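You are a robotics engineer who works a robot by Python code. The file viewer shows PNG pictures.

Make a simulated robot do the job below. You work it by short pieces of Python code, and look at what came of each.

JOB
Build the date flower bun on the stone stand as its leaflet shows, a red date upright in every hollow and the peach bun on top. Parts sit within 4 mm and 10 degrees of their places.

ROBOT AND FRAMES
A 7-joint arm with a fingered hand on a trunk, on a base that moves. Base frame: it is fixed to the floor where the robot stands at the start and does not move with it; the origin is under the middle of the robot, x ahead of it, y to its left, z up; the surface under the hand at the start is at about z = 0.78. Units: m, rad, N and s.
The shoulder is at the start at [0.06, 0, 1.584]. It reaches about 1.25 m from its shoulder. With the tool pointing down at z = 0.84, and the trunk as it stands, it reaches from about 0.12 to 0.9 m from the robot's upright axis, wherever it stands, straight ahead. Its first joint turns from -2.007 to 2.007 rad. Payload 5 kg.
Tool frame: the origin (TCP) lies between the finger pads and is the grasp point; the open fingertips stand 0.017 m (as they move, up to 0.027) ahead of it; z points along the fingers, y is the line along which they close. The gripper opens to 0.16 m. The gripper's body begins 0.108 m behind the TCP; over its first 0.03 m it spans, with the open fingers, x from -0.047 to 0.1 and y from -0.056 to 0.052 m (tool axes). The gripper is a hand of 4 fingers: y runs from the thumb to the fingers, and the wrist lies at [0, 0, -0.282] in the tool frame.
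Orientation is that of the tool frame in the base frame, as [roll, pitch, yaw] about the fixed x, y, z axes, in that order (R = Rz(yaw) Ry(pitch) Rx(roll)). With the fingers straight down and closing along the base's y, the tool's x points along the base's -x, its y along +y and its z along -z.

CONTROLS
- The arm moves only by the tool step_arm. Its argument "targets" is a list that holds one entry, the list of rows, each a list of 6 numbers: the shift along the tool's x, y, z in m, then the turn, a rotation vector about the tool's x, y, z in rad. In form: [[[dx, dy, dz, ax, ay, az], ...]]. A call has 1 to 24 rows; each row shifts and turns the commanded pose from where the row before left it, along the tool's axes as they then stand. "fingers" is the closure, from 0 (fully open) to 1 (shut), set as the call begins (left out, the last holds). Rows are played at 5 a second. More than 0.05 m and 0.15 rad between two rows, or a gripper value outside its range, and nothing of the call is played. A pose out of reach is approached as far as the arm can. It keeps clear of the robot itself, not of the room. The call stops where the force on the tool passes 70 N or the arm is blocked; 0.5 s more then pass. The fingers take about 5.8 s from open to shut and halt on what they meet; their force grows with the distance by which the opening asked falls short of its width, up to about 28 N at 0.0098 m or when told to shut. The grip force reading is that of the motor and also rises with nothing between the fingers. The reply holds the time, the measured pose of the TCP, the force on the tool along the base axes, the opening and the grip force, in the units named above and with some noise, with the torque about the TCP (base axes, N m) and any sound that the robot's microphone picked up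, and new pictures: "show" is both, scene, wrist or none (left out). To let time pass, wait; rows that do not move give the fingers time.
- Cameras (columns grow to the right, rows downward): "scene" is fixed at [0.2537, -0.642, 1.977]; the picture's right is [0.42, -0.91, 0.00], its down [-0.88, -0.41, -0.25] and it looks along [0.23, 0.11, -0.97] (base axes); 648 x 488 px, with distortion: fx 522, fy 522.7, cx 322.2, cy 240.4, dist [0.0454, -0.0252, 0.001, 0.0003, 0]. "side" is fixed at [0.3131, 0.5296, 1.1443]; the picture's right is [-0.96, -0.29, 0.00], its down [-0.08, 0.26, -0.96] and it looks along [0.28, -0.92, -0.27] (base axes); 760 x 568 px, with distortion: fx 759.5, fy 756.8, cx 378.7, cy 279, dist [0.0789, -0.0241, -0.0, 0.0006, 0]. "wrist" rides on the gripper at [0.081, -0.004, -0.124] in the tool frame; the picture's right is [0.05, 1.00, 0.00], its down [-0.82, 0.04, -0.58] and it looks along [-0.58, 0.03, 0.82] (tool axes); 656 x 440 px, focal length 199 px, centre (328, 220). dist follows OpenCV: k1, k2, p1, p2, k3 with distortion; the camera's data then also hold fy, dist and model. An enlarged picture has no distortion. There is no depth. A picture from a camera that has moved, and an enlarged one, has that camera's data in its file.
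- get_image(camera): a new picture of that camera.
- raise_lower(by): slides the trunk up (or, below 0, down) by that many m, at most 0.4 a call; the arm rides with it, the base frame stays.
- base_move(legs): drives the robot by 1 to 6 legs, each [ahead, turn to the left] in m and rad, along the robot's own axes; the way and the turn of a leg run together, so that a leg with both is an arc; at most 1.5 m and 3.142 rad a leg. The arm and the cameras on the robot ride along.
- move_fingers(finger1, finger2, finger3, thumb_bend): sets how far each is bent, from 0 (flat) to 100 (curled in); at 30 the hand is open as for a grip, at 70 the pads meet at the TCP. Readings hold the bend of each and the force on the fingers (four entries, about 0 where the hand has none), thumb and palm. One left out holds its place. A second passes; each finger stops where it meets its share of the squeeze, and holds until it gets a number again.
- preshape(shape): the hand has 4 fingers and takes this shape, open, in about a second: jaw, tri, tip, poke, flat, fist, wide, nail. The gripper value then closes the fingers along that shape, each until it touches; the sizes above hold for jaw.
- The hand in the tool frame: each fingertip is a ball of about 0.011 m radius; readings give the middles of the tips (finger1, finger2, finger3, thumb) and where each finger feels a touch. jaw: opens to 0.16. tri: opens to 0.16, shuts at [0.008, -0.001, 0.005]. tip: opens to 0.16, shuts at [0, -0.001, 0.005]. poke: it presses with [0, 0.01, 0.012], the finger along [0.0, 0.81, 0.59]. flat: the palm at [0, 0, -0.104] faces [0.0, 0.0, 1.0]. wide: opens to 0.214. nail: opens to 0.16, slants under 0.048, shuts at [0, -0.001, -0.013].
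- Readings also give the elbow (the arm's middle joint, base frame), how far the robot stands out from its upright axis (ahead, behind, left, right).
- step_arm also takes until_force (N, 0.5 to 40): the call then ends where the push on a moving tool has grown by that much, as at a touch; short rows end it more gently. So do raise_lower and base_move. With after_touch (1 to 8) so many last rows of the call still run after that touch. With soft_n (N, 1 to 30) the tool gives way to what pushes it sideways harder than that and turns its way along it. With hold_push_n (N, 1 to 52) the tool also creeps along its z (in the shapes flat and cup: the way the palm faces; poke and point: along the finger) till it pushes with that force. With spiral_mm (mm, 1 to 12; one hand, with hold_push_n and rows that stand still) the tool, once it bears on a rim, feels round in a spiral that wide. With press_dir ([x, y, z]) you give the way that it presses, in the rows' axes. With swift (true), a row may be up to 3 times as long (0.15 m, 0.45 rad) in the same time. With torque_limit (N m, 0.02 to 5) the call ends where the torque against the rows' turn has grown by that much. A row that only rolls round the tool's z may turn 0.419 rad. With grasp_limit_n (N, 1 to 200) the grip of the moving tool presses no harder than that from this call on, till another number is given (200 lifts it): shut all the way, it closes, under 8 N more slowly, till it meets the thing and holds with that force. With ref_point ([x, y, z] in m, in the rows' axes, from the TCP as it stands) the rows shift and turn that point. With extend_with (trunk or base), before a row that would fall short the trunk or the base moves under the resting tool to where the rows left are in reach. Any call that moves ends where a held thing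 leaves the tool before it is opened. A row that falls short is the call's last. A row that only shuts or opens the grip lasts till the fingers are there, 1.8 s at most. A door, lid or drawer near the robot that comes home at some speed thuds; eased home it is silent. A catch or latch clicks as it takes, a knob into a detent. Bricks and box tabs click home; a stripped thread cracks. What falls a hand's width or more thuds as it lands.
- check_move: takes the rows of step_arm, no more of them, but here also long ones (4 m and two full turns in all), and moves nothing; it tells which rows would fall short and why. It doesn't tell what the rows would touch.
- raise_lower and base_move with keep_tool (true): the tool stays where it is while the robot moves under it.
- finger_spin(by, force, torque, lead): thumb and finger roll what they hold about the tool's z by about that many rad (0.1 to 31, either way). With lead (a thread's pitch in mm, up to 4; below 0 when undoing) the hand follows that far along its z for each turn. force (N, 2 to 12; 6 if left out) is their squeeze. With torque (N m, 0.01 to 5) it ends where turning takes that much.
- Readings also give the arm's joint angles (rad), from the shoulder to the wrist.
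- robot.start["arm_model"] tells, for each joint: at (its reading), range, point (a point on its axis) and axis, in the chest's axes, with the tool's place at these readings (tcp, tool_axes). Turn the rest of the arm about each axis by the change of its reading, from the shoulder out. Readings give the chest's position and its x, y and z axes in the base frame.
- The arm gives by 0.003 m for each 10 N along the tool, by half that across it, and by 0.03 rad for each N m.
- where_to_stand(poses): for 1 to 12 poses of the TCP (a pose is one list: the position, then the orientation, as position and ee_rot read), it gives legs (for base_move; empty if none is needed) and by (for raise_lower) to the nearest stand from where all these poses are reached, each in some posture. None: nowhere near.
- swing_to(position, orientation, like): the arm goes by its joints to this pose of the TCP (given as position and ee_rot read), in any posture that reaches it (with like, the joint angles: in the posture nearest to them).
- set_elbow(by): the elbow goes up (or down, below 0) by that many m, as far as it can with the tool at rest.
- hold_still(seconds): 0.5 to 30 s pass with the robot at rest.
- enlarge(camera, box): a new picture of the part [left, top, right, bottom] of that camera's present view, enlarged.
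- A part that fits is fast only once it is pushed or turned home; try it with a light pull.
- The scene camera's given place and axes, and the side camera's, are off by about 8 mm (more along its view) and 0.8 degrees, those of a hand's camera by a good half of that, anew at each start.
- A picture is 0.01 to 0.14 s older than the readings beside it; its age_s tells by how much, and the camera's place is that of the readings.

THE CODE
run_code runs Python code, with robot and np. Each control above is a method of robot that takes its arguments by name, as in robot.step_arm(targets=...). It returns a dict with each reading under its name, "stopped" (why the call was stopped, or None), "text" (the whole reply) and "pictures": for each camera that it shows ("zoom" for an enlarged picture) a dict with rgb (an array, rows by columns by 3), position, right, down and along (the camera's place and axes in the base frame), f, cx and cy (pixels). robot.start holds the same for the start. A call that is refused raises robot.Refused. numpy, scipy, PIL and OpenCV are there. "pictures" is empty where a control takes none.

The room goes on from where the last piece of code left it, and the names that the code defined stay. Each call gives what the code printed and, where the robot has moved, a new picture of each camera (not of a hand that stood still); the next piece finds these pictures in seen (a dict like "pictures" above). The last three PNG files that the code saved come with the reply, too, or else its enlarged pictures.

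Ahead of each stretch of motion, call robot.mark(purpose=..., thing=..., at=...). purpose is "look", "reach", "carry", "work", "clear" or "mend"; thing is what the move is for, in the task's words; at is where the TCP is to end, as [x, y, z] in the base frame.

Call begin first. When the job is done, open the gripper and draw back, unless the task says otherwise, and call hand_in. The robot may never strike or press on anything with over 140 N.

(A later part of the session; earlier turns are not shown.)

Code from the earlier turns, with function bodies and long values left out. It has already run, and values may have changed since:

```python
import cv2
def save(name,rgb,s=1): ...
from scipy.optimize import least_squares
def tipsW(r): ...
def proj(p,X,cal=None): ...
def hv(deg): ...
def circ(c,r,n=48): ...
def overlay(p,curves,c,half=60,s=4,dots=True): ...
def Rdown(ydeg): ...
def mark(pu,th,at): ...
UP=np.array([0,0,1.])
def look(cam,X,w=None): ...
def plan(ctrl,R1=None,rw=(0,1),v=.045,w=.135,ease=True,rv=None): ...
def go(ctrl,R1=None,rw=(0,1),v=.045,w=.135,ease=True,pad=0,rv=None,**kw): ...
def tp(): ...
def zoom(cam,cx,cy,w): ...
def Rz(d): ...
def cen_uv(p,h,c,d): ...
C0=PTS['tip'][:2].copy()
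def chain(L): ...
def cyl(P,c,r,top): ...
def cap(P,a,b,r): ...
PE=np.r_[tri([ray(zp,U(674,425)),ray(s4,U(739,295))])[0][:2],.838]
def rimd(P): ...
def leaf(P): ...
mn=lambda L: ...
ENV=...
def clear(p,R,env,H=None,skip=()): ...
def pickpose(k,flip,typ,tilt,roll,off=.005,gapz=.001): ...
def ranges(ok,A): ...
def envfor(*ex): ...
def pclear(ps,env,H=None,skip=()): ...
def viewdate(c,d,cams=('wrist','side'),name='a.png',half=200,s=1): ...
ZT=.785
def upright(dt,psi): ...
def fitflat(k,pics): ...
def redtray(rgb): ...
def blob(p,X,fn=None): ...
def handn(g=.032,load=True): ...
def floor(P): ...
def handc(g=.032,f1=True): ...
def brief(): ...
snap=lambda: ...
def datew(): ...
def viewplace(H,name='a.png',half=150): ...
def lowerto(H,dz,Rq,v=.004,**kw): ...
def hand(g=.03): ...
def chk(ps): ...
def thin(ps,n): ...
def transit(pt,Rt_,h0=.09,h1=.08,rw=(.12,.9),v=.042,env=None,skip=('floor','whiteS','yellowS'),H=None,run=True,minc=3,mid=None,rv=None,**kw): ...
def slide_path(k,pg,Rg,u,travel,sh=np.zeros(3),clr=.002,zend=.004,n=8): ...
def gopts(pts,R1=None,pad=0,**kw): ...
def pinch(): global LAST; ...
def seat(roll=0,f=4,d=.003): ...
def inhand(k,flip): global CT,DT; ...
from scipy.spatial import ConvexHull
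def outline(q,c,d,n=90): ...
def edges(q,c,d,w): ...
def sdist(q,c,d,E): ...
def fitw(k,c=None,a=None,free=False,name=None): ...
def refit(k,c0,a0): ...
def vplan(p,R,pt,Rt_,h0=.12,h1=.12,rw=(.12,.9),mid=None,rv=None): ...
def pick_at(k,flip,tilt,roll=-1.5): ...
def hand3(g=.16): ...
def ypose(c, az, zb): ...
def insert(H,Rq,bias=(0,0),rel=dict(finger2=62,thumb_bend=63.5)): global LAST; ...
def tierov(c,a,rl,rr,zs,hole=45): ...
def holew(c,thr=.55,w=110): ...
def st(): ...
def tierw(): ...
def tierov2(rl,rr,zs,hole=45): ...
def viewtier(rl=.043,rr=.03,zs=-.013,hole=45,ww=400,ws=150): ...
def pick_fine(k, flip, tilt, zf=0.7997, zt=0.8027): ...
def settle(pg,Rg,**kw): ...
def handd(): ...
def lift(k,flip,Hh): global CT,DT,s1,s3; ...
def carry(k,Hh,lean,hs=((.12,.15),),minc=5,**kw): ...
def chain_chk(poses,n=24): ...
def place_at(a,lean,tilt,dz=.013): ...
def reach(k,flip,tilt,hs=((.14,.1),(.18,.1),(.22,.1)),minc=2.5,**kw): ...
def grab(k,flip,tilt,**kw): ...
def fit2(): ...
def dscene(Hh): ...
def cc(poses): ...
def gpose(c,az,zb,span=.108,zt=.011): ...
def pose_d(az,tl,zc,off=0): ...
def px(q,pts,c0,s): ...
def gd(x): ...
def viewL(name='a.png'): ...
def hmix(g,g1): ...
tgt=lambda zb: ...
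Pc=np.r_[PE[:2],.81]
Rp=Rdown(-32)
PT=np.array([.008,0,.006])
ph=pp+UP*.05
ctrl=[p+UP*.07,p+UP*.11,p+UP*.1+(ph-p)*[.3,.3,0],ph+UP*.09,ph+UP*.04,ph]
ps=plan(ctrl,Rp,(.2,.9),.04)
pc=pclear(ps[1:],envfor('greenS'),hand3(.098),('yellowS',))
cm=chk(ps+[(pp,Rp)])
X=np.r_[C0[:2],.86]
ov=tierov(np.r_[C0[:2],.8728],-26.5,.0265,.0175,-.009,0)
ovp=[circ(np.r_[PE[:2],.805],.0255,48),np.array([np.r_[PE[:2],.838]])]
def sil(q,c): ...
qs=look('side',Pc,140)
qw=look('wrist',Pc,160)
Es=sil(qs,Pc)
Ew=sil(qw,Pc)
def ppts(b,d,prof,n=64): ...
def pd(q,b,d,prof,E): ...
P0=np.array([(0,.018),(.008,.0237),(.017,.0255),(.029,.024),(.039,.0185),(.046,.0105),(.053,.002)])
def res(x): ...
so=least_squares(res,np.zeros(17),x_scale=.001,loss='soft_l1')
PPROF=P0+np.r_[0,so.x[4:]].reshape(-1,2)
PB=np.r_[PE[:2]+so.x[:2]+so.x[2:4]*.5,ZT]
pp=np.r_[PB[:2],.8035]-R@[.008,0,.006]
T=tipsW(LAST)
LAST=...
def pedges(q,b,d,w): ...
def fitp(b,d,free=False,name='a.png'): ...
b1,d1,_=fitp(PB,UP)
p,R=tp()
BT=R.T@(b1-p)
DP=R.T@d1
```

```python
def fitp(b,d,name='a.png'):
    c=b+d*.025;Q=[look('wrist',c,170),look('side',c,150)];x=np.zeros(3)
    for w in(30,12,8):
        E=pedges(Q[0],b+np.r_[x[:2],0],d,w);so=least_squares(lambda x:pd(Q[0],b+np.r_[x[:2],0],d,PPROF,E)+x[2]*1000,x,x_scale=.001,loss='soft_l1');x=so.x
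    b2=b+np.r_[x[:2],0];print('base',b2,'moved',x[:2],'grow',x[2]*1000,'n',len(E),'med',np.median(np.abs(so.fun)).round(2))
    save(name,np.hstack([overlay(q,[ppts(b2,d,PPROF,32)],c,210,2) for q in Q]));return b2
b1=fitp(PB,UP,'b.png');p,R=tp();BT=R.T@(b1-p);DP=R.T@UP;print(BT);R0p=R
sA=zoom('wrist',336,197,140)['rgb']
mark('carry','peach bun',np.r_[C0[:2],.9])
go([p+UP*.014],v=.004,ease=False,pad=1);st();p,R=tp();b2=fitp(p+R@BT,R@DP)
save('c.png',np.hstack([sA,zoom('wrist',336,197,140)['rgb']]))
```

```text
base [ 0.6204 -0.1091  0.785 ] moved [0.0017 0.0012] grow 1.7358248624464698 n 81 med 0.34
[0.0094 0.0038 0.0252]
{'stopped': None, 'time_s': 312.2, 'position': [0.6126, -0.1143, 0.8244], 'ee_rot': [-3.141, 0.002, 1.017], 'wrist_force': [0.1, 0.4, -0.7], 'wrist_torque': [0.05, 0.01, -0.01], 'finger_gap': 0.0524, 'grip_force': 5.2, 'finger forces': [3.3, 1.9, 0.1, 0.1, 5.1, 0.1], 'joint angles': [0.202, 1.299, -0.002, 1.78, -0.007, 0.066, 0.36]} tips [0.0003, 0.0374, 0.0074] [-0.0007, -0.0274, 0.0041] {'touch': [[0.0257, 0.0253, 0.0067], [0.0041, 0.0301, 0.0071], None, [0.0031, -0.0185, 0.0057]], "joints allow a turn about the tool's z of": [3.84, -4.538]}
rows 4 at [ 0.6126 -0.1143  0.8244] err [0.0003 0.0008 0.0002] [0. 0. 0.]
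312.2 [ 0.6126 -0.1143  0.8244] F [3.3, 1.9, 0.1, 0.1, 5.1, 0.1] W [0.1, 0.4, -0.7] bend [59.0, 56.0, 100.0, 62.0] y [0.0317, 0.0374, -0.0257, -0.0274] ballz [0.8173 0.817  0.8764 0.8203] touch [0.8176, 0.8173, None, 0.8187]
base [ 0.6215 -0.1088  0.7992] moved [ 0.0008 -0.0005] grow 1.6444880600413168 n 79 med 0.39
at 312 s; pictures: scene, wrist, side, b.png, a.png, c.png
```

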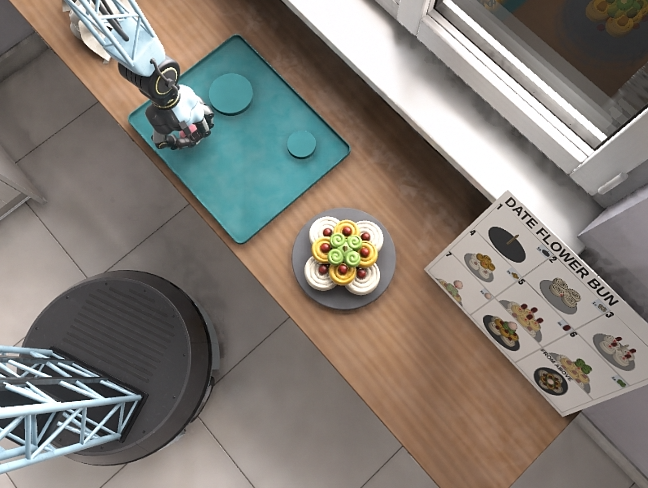

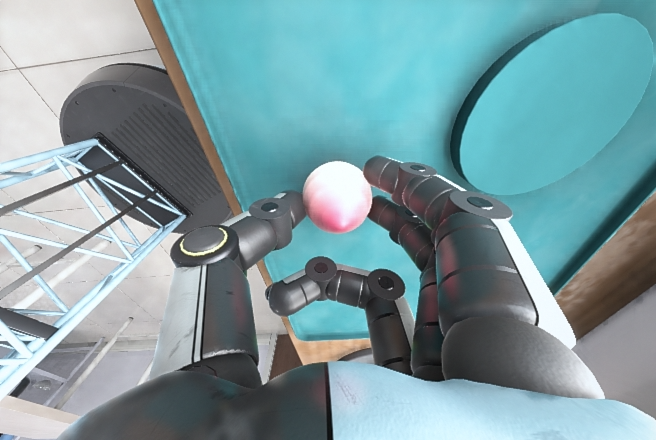

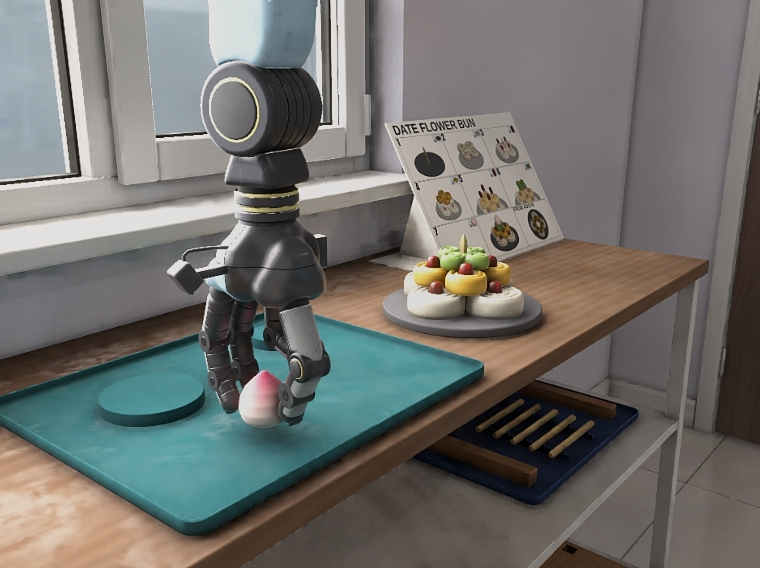

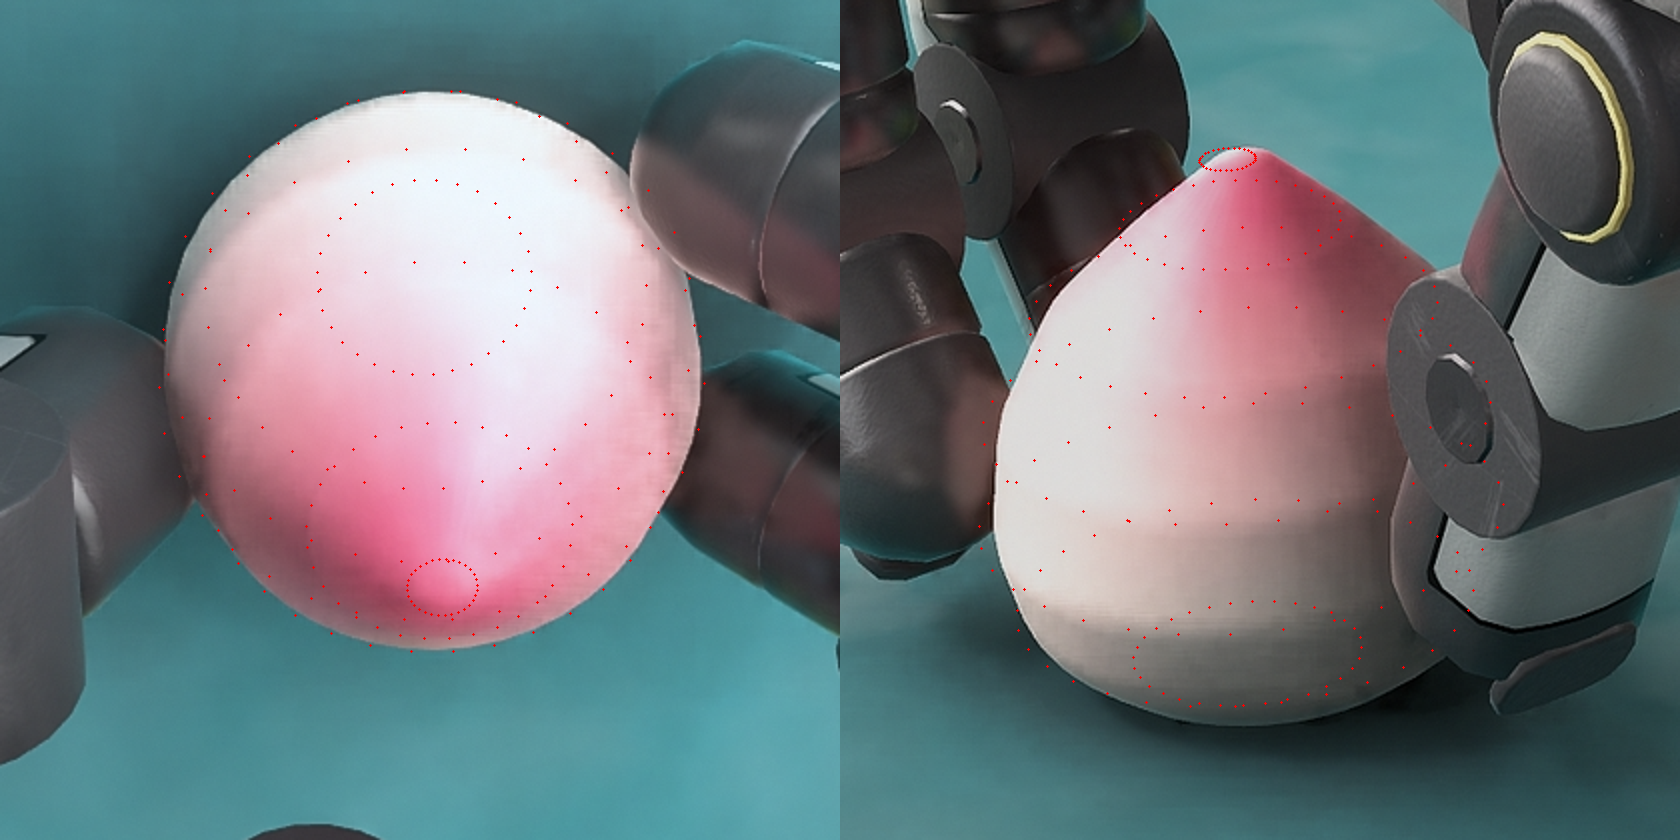

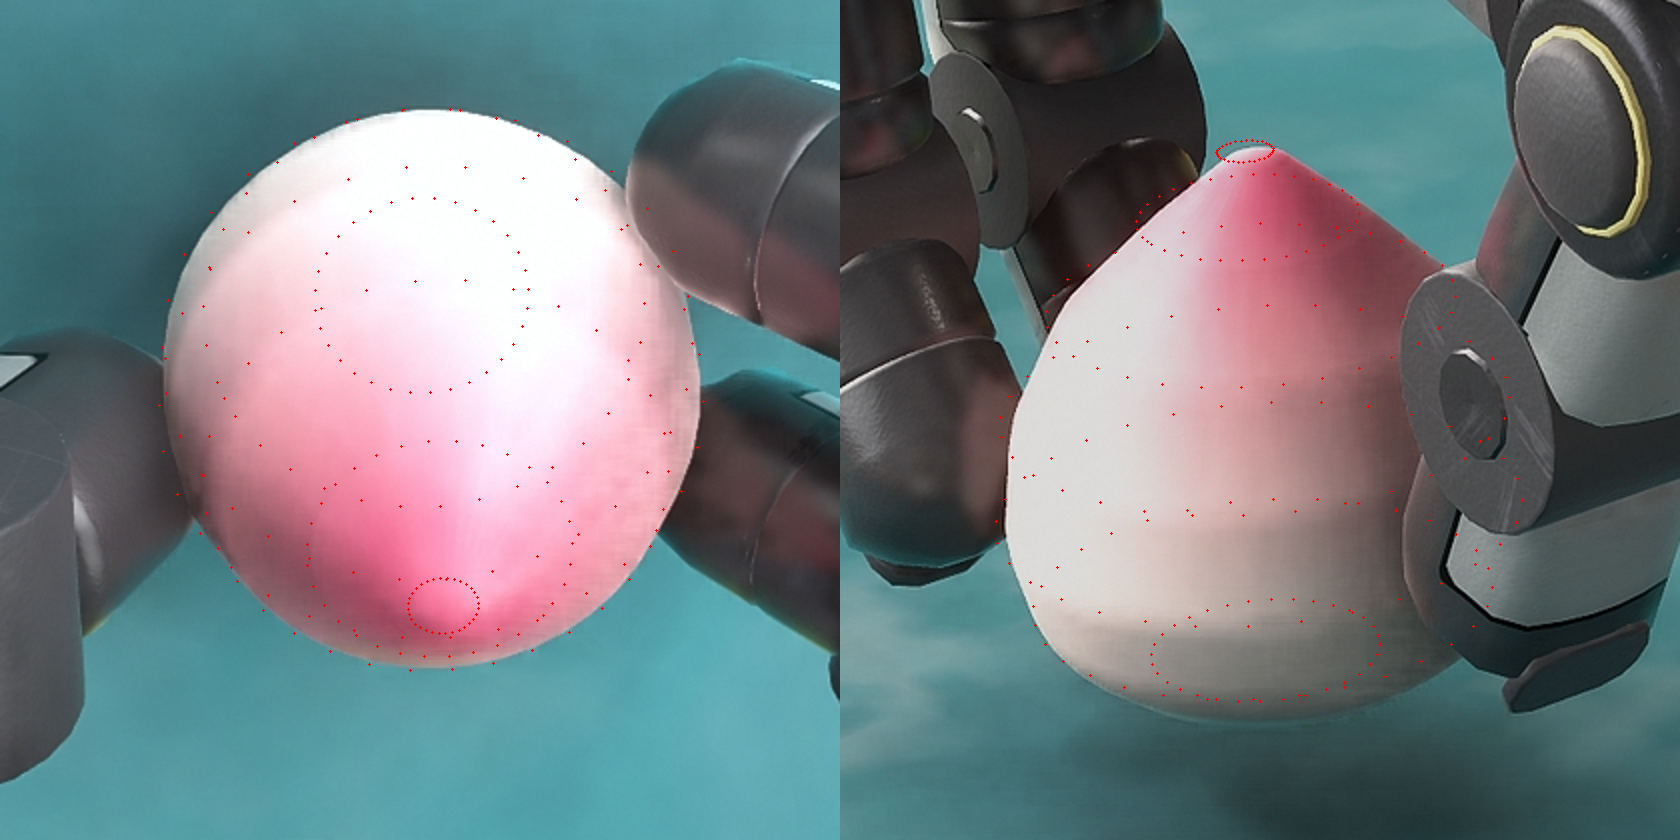

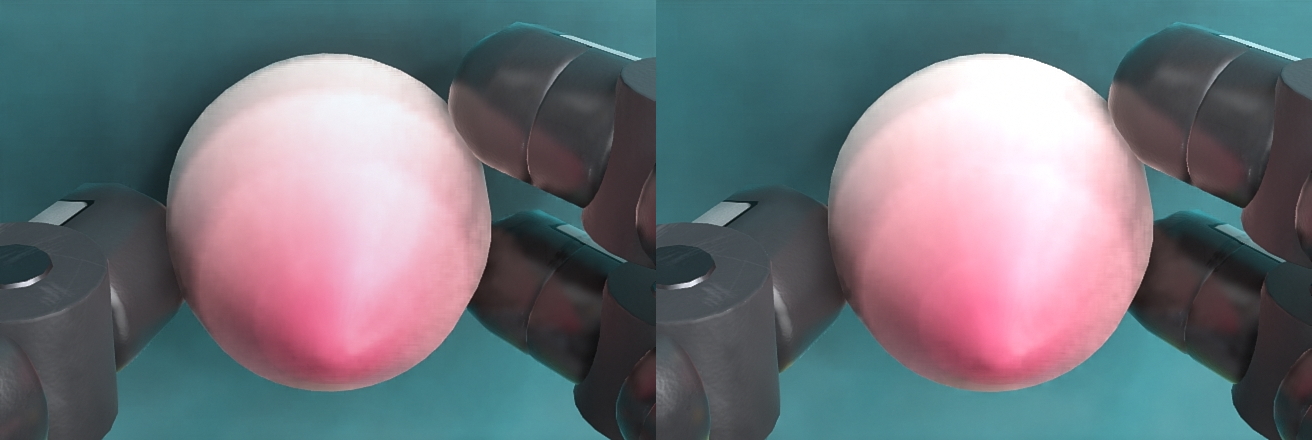

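```python
p,R=tp();BT=R.T@(b2-p)+[-.0003,0,.0004]
RqP=Rz(-4)@R0p;tgt=lambda zb:np.r_[C0[:2]+[.0001,-.0001],zb]-RqP@BT
ph=tgt(.9027+.009)
ctrl=[p+UP*.08,p+UP*.14,ph+UP*.04+(p-ph)*[.2,.2,0],ph+UP*.02,ph]
ps=plan(ctrl,RqP,(.1,.9),.038);pc=pclear(ps,envfor('peach'),hand3(.045));cm=chk(ps+[(tgt(.873),RqP)]);print(len(ps),pc,cm)
print([(round(float(np.linalg.norm((a+b@BT)[:2]-C0[:2])),3),round(float((a+b@BT)[2]),3)) for a,b in ps])
if pc[0]>5 and cm.startswith('every'):
    mark('carry','peach bun',tgt(.874))
    go(ctrl,RqP,(.1,.9),.038,pad=1);st();p,R=tp();b3=fitp(p+R@BT,R@DP,'b.png');print(b3[:2]-C0[:2],R@DP)
def viewpeach():
    p,R=tp();b=p+R@BT;X=np.r_[C0[:2],b[2]];ax=np.array([np.r_[C0[:2],z] for z in np.arange(.87,.975,.002)])
    st_=tierov(np.r_[C0[:2],.8728],-26.5,.0265,.0175,-.009,0)[0]
    save('a.png',np.hstack([overlay(look(cam,X,w),[ppts(b,R@DP,PPROF,24),ax,st_],X,215,2) for cam,w in(('wrist',220),('side',130))]))
viewpeach()
```

```text
18 (23.2, 'tht', 'floor', 'row 1/17') every row is in reach
[(0.471, 0.799), (0.471, 0.812), (0.467, 0.837), (0.449, 0.868), (0.419, 0.889), (0.386, 0.903), (0.351, 0.913), (0.315, 0.92), (0.279, 0.925), (0.242, 0.929), (0.206, 0.932), (0.17, 0.934), (0.133, 0.934), (0.097, 0.933), (0.06, 0.931), (0.028, 0.926), (0.007, 0.92), (0.0, 0.912)]
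{'stopped': None, 'time_s': 316.2, 'position': [0.5002, -0.5724, 0.9335], 'ee_rot': [-3.139, 0.003, 0.944], 'wrist_force': [0.7, 0.7, -0.4], 'wrist_torque': [-0.02, -0.01, 0.0], 'finger_gap': 0.0524, 'grip_force': 5.2, 'finger forces': [3.1, 1.9, 0.1, 0.0, 5.2, 0.0], 'joint angles': [0.993, 1.206, 0.115, 1.487, -0.244, 0.464, -0.106]} tips [0.0003, 0.0374, 0.0074] [-0.0007, -0.0274, 0.0041] {'touch': [[0.0252, 0.0255, 0.0076], [0.0045, 0.0303, 0.0068], None, [0.0033, -0.0192, 0.0064]], "joints allow a turn about the tool's z of": [4.014, -3.491]}
rows 17 at [ 0.5002 -0.5724  0.9335] err [-0.     -0.0015 -0.0038] [ 0.0004  0.0022 -0.0032]
316.2 [ 0.5002 -0.5724  0.9335] F [3.1, 1.9, 0.1, 0.0, 5.2, 0.0] W [0.7, 0.7, -0.4] bend [59.0, 56.0, 100.0, 62.0] y [0.0319, 0.0374, -0.0257, -0.0274] ballz [0.9257 0.926  0.9856 0.9295] touch [0.9258, 0.9266, None, 0.9271]
base [ 0.5093 -0.5678  0.9079] moved [0.0001 0.    ] grow 1.16449928774004 n 55 med 0.63
[ 0.0002 -0.0016] [ 0.0022 -0.0004  1.    ]
at 316 s; pictures: scene, wrist, side, b.png, a.png
```

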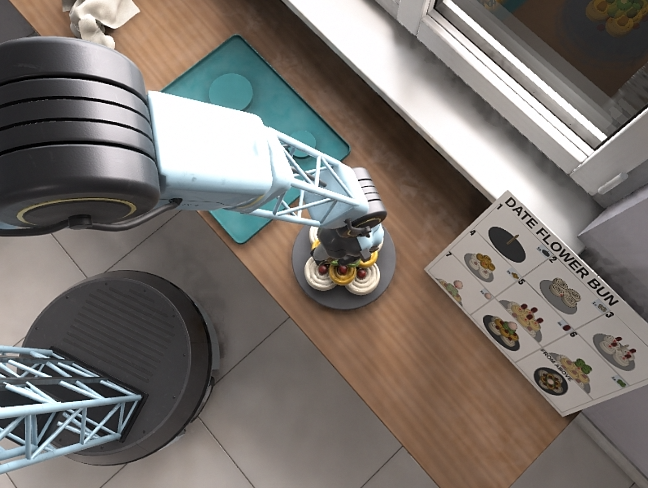

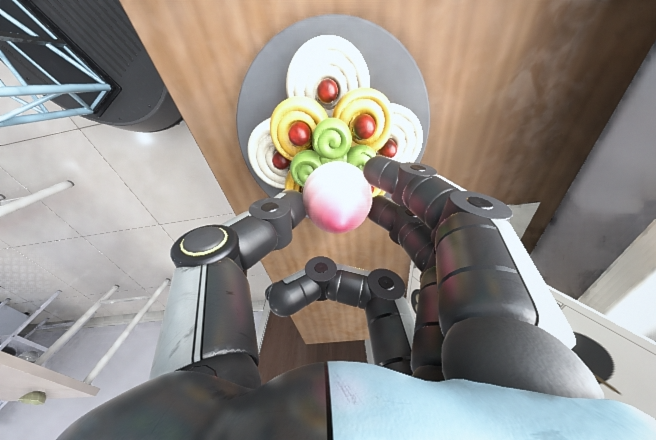

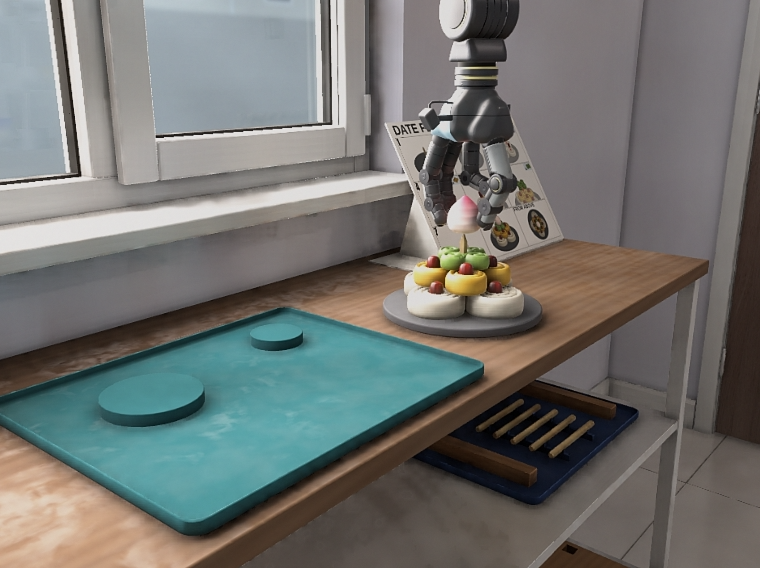

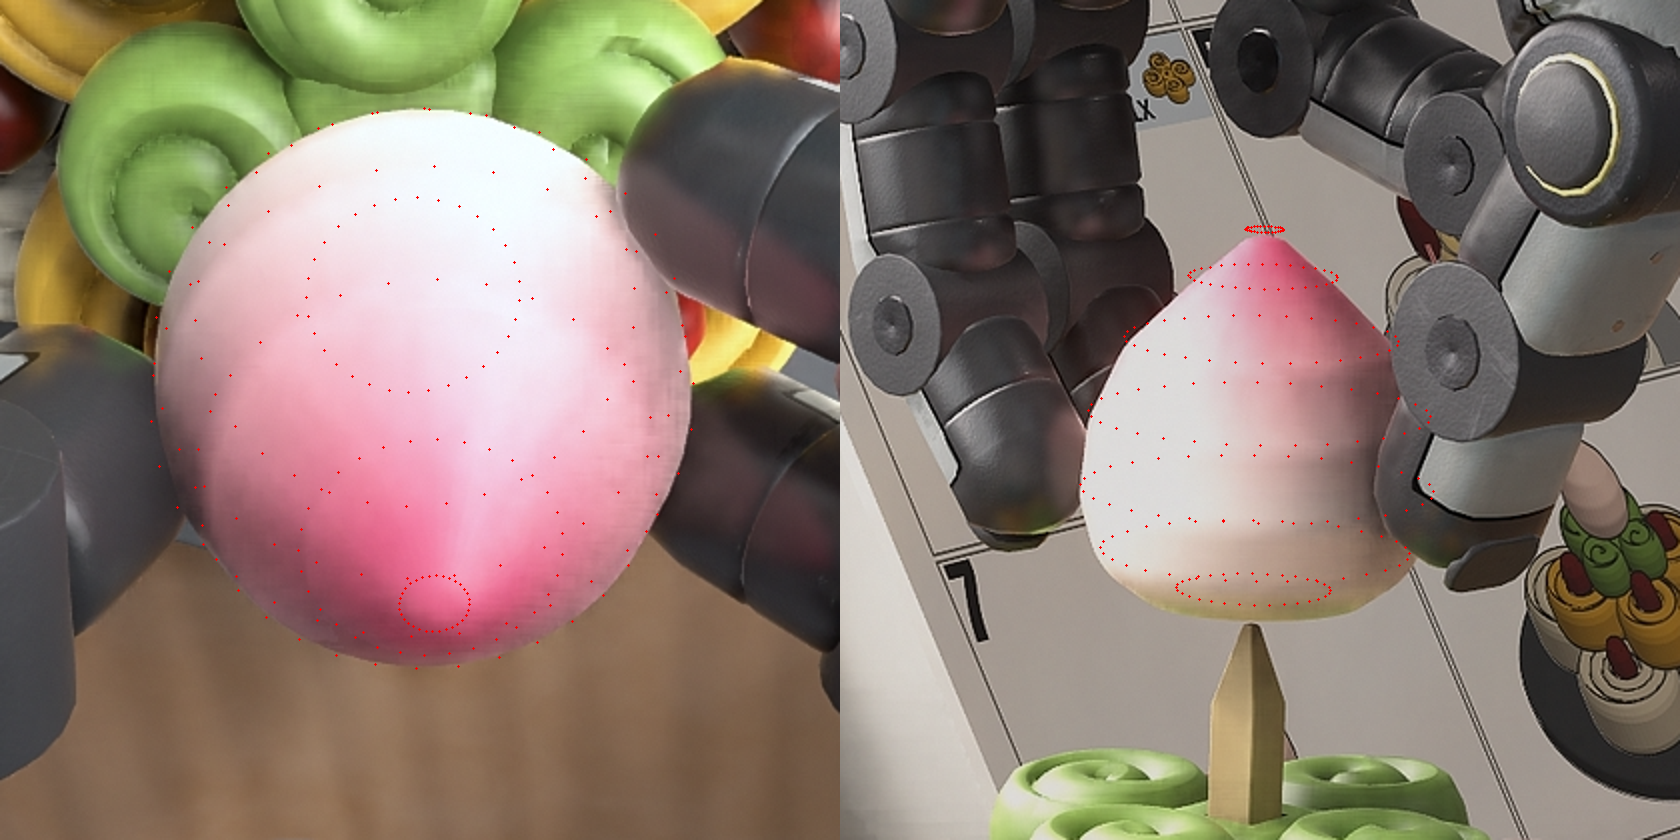

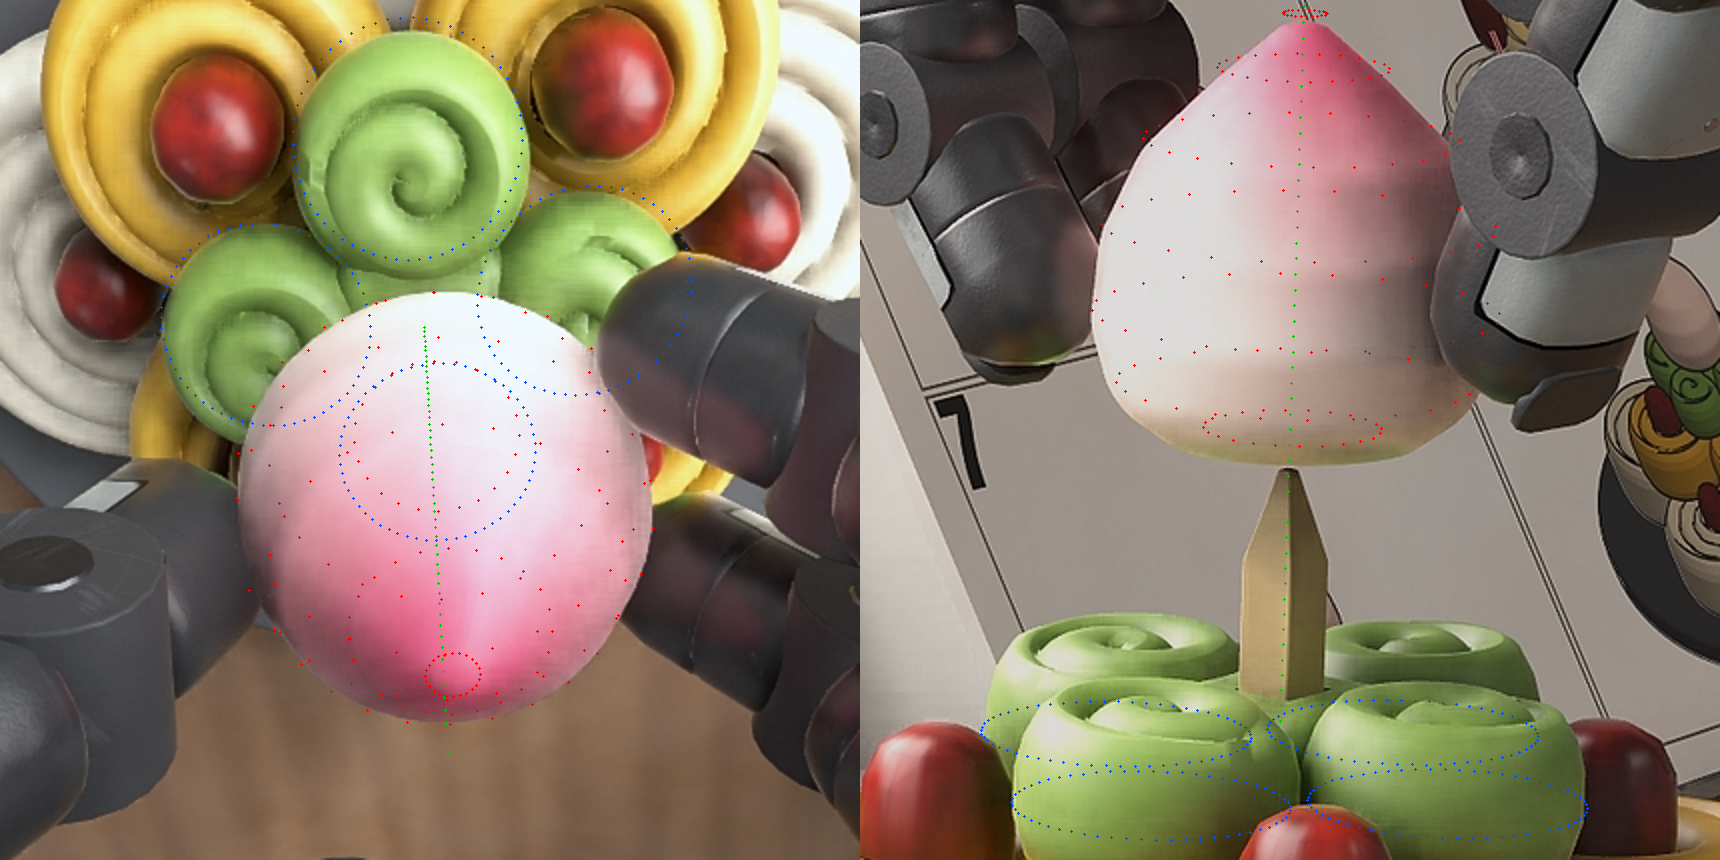

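```python
p,R=tp();t=np.r_[p[:2]+[.0001,.0005],tgt(.8735)[2]]
gopts([np.r_[t[:2],z] for z in np.linspace(p[2]-.003,t[2],12)],until_force=3);st();p,R=tp();print(p+R@BT);viewpeach()
```

```text
{'stopped': "stopped in row 11: the force on the tool changed by as much as was asked; the commanded pose now lies on the row's line, as far along as the tool got", 'time_s': 319.0, 'position': [0.5001, -0.5725, 0.9077], 'ee_rot': [-3.139, 0.003, 0.944], 'wrist_force': [-0.6, 1.6, -0.3], 'wrist_torque': [0.02, 0.0, 0.02], 'finger_gap': 0.0526, 'grip_force': 5.4, 'finger forces': [3.7, 1.5, 0.1, 0.1, 5.6, 0.0], 'joint angles': [0.99, 1.251, 0.108, 1.454, -0.244, 0.45, -0.108]} tips [0.0003, 0.0374, 0.0074] [-0.0007, -0.0274, 0.0041] {'touch': [[0.0257, 0.0245, 0.0069], [0.0041, 0.0286, 0.008], None, [0.0035, -0.0186, 0.0059]], "joints allow a turn about the tool's z of": [4.014, -3.491], 'stopped in row 11': "the force on the tool changed by as much as was asked; the commanded pose now lies on the row's line, as far along as the tool got"}
err [-0.0002 -0.0006  0.0086]
319.0 [ 0.5001 -0.5725  0.9077] F [3.7, 1.5, 0.1, 0.1, 5.6, 0.0] W [-0.6, 1.6, -0.3] bend [59.0, 56.0, 100.0, 62.0] y [0.0326, 0.0374, -0.0257, -0.0274] ballz [0.9006 0.9002 0.9598 0.9037] touch [0.9007, 0.8996, None, 0.9018]
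[ 0.5091 -0.5679  0.8821]
at 319 s; pictures: scene, wrist, side, a.png
```

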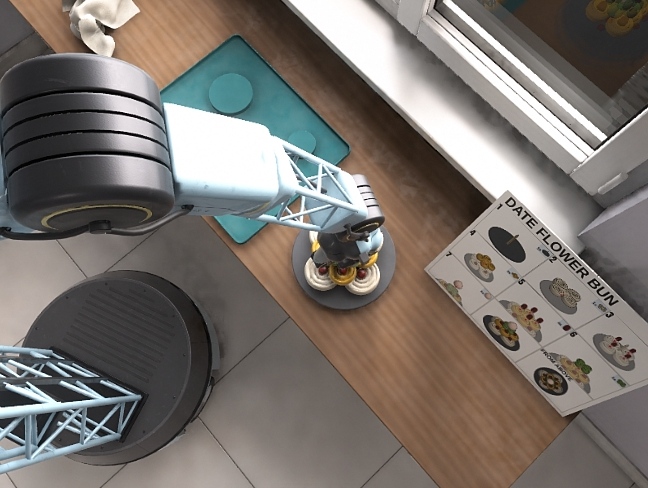

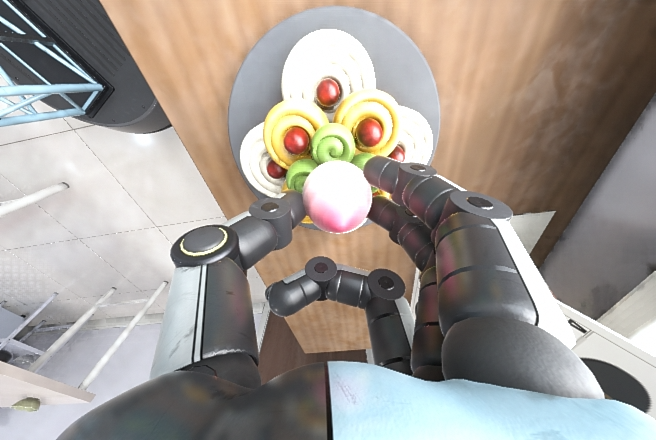

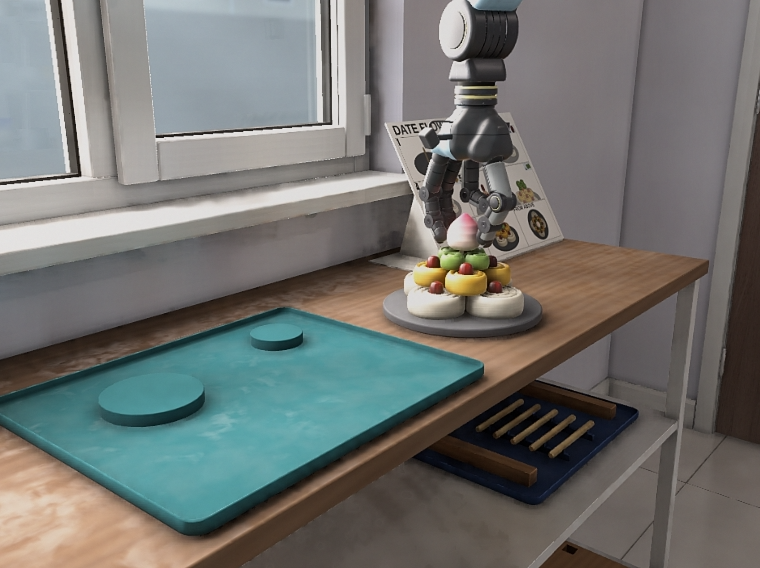

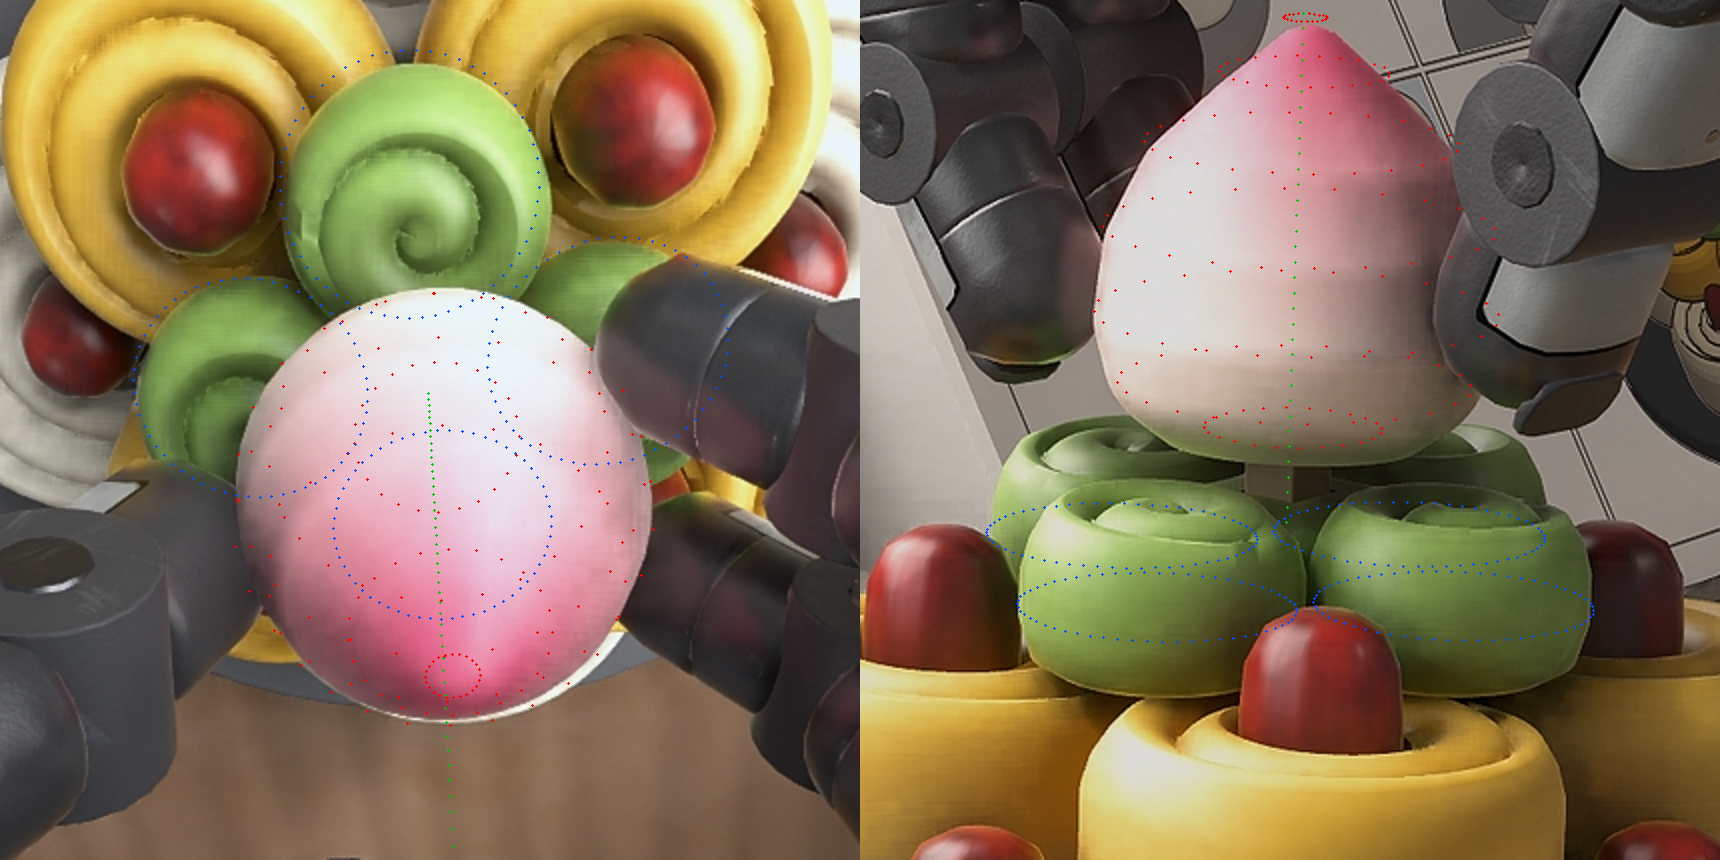

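```python
p,R=tp();t=p+[-.0002,.0008,-.0075]
gopts([np.r_[t[:2],p[2]-z] for z in(.001,.003,.005,.0064,.0075)],until_force=4);st();p,R=tp();print(p+R@BT);viewpeach()
```

```text
{'stopped': "stopped in row 5: the force on the tool changed by as much as was asked; the commanded pose now lies on the row's line, as far along as the tool got", 'time_s': 320.7, 'position': [0.4994, -0.5723, 0.9038], 'ee_rot': [-3.139, 0.003, 0.944], 'wrist_force': [-0.7, 1.4, 0.5], 'wrist_torque': [0.02, 0.04, 0.0], 'finger_gap': 0.0523, 'grip_force': 4.5, 'finger forces': [3.6, 1.4, 0.0, 0.0, 5.1, 0.0], 'joint angles': [0.988, 1.258, 0.108, 1.45, -0.243, 0.445, -0.108]} tips [0.0003, 0.0374, 0.0074] [-0.0007, -0.0274, 0.0041] {'touch': [[0.0257, 0.0237, 0.0065], [0.0043, 0.0286, 0.0064], None, [0.0042, -0.0191, 0.0056]], "joints allow a turn about the tool's z of": [4.014, -3.491], 'stopped in row 5': "the force on the tool changed by as much as was asked; the commanded pose now lies on the row's line, as far along as the tool got"}
err [-0.0005 -0.0006  0.0036]
320.7 [ 0.4994 -0.5723  0.9038] F [3.6, 1.4, 0.0, 0.0, 5.1, 0.0] W [-0.7, 1.4, 0.5] bend [59.0, 56.0, 100.0, 62.0] y [0.0326, 0.0374, -0.0257, -0.0274] ballz [0.8967 0.8963 0.9559 0.8998] touch [0.8972, 0.8973, None, 0.8982]
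[ 0.5084 -0.5677  0.8782]
at 321 s; pictures: scene, wrist, side, a.png
```

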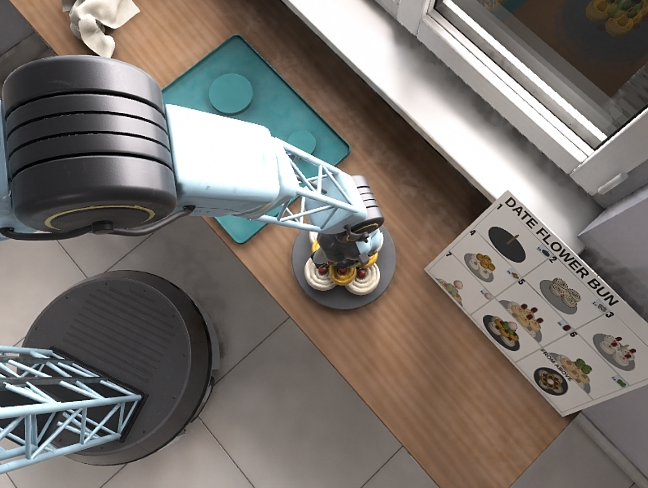

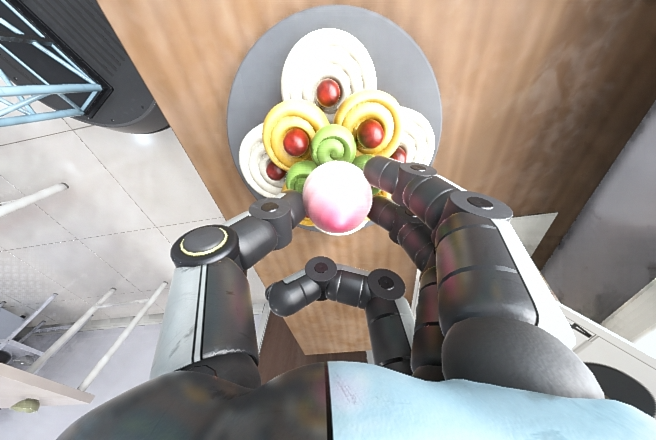

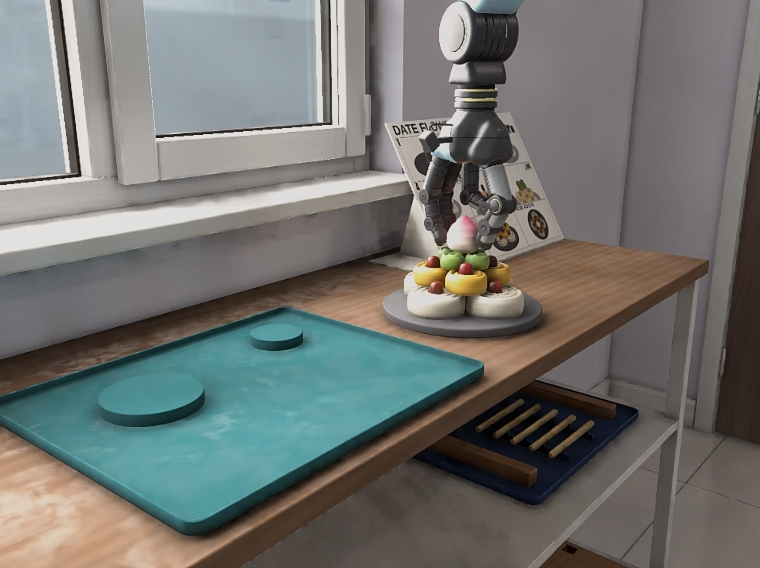

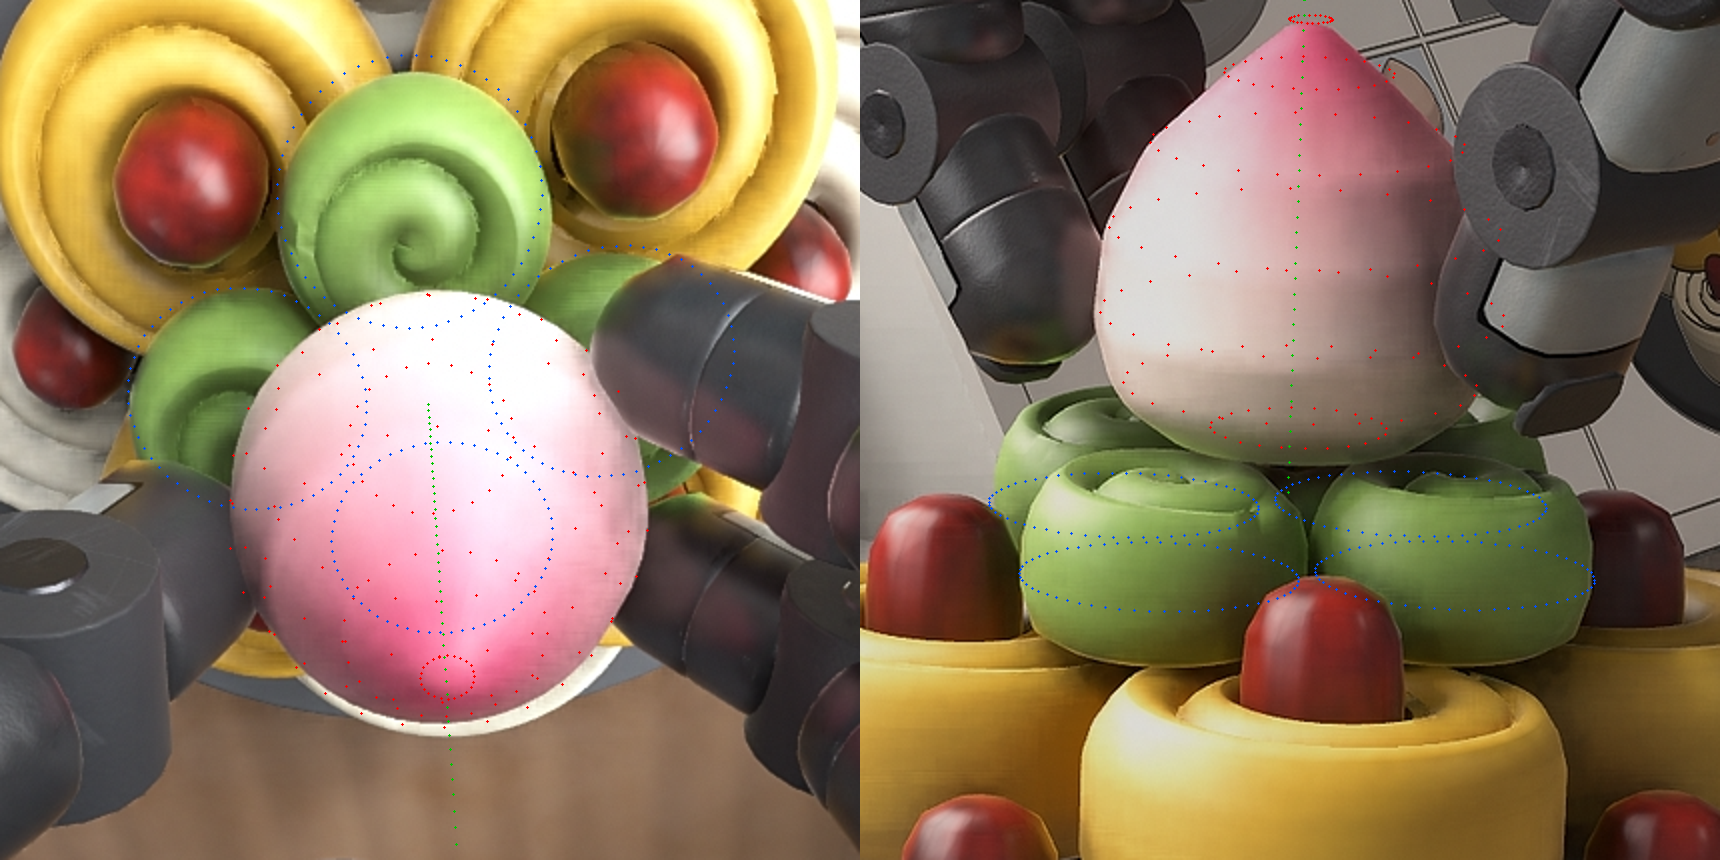

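```python
p,R=tp();mark('clear','peach bun',p+UP*.09)
LAST=robot.move_fingers(finger1=53,finger2=51,thumb_bend=55);st()
X=np.r_[C0[:2],.885]
save('a.png',np.hstack([overlay(look('side',X,126),ov_,X,215,2) for ov_ in([ppts(np.r_[C0[:2],.876],UP,PPROF,24)],[])]))
```

```text
322.0 [ 0.4995 -0.5725  0.9036] F [0.1, 0.1, 0.0, 0.1, 0.1, 0.0] W [-0.03, 0.38, 0.36] bend [55.0, 52.0, 100.0, 57.0] y [0.0399, 0.0467, -0.0257, -0.0396] ballz [0.8965 0.8962 0.9557 0.8985] touch []
at 322 s; pictures: scene, wrist, side, a.png
```

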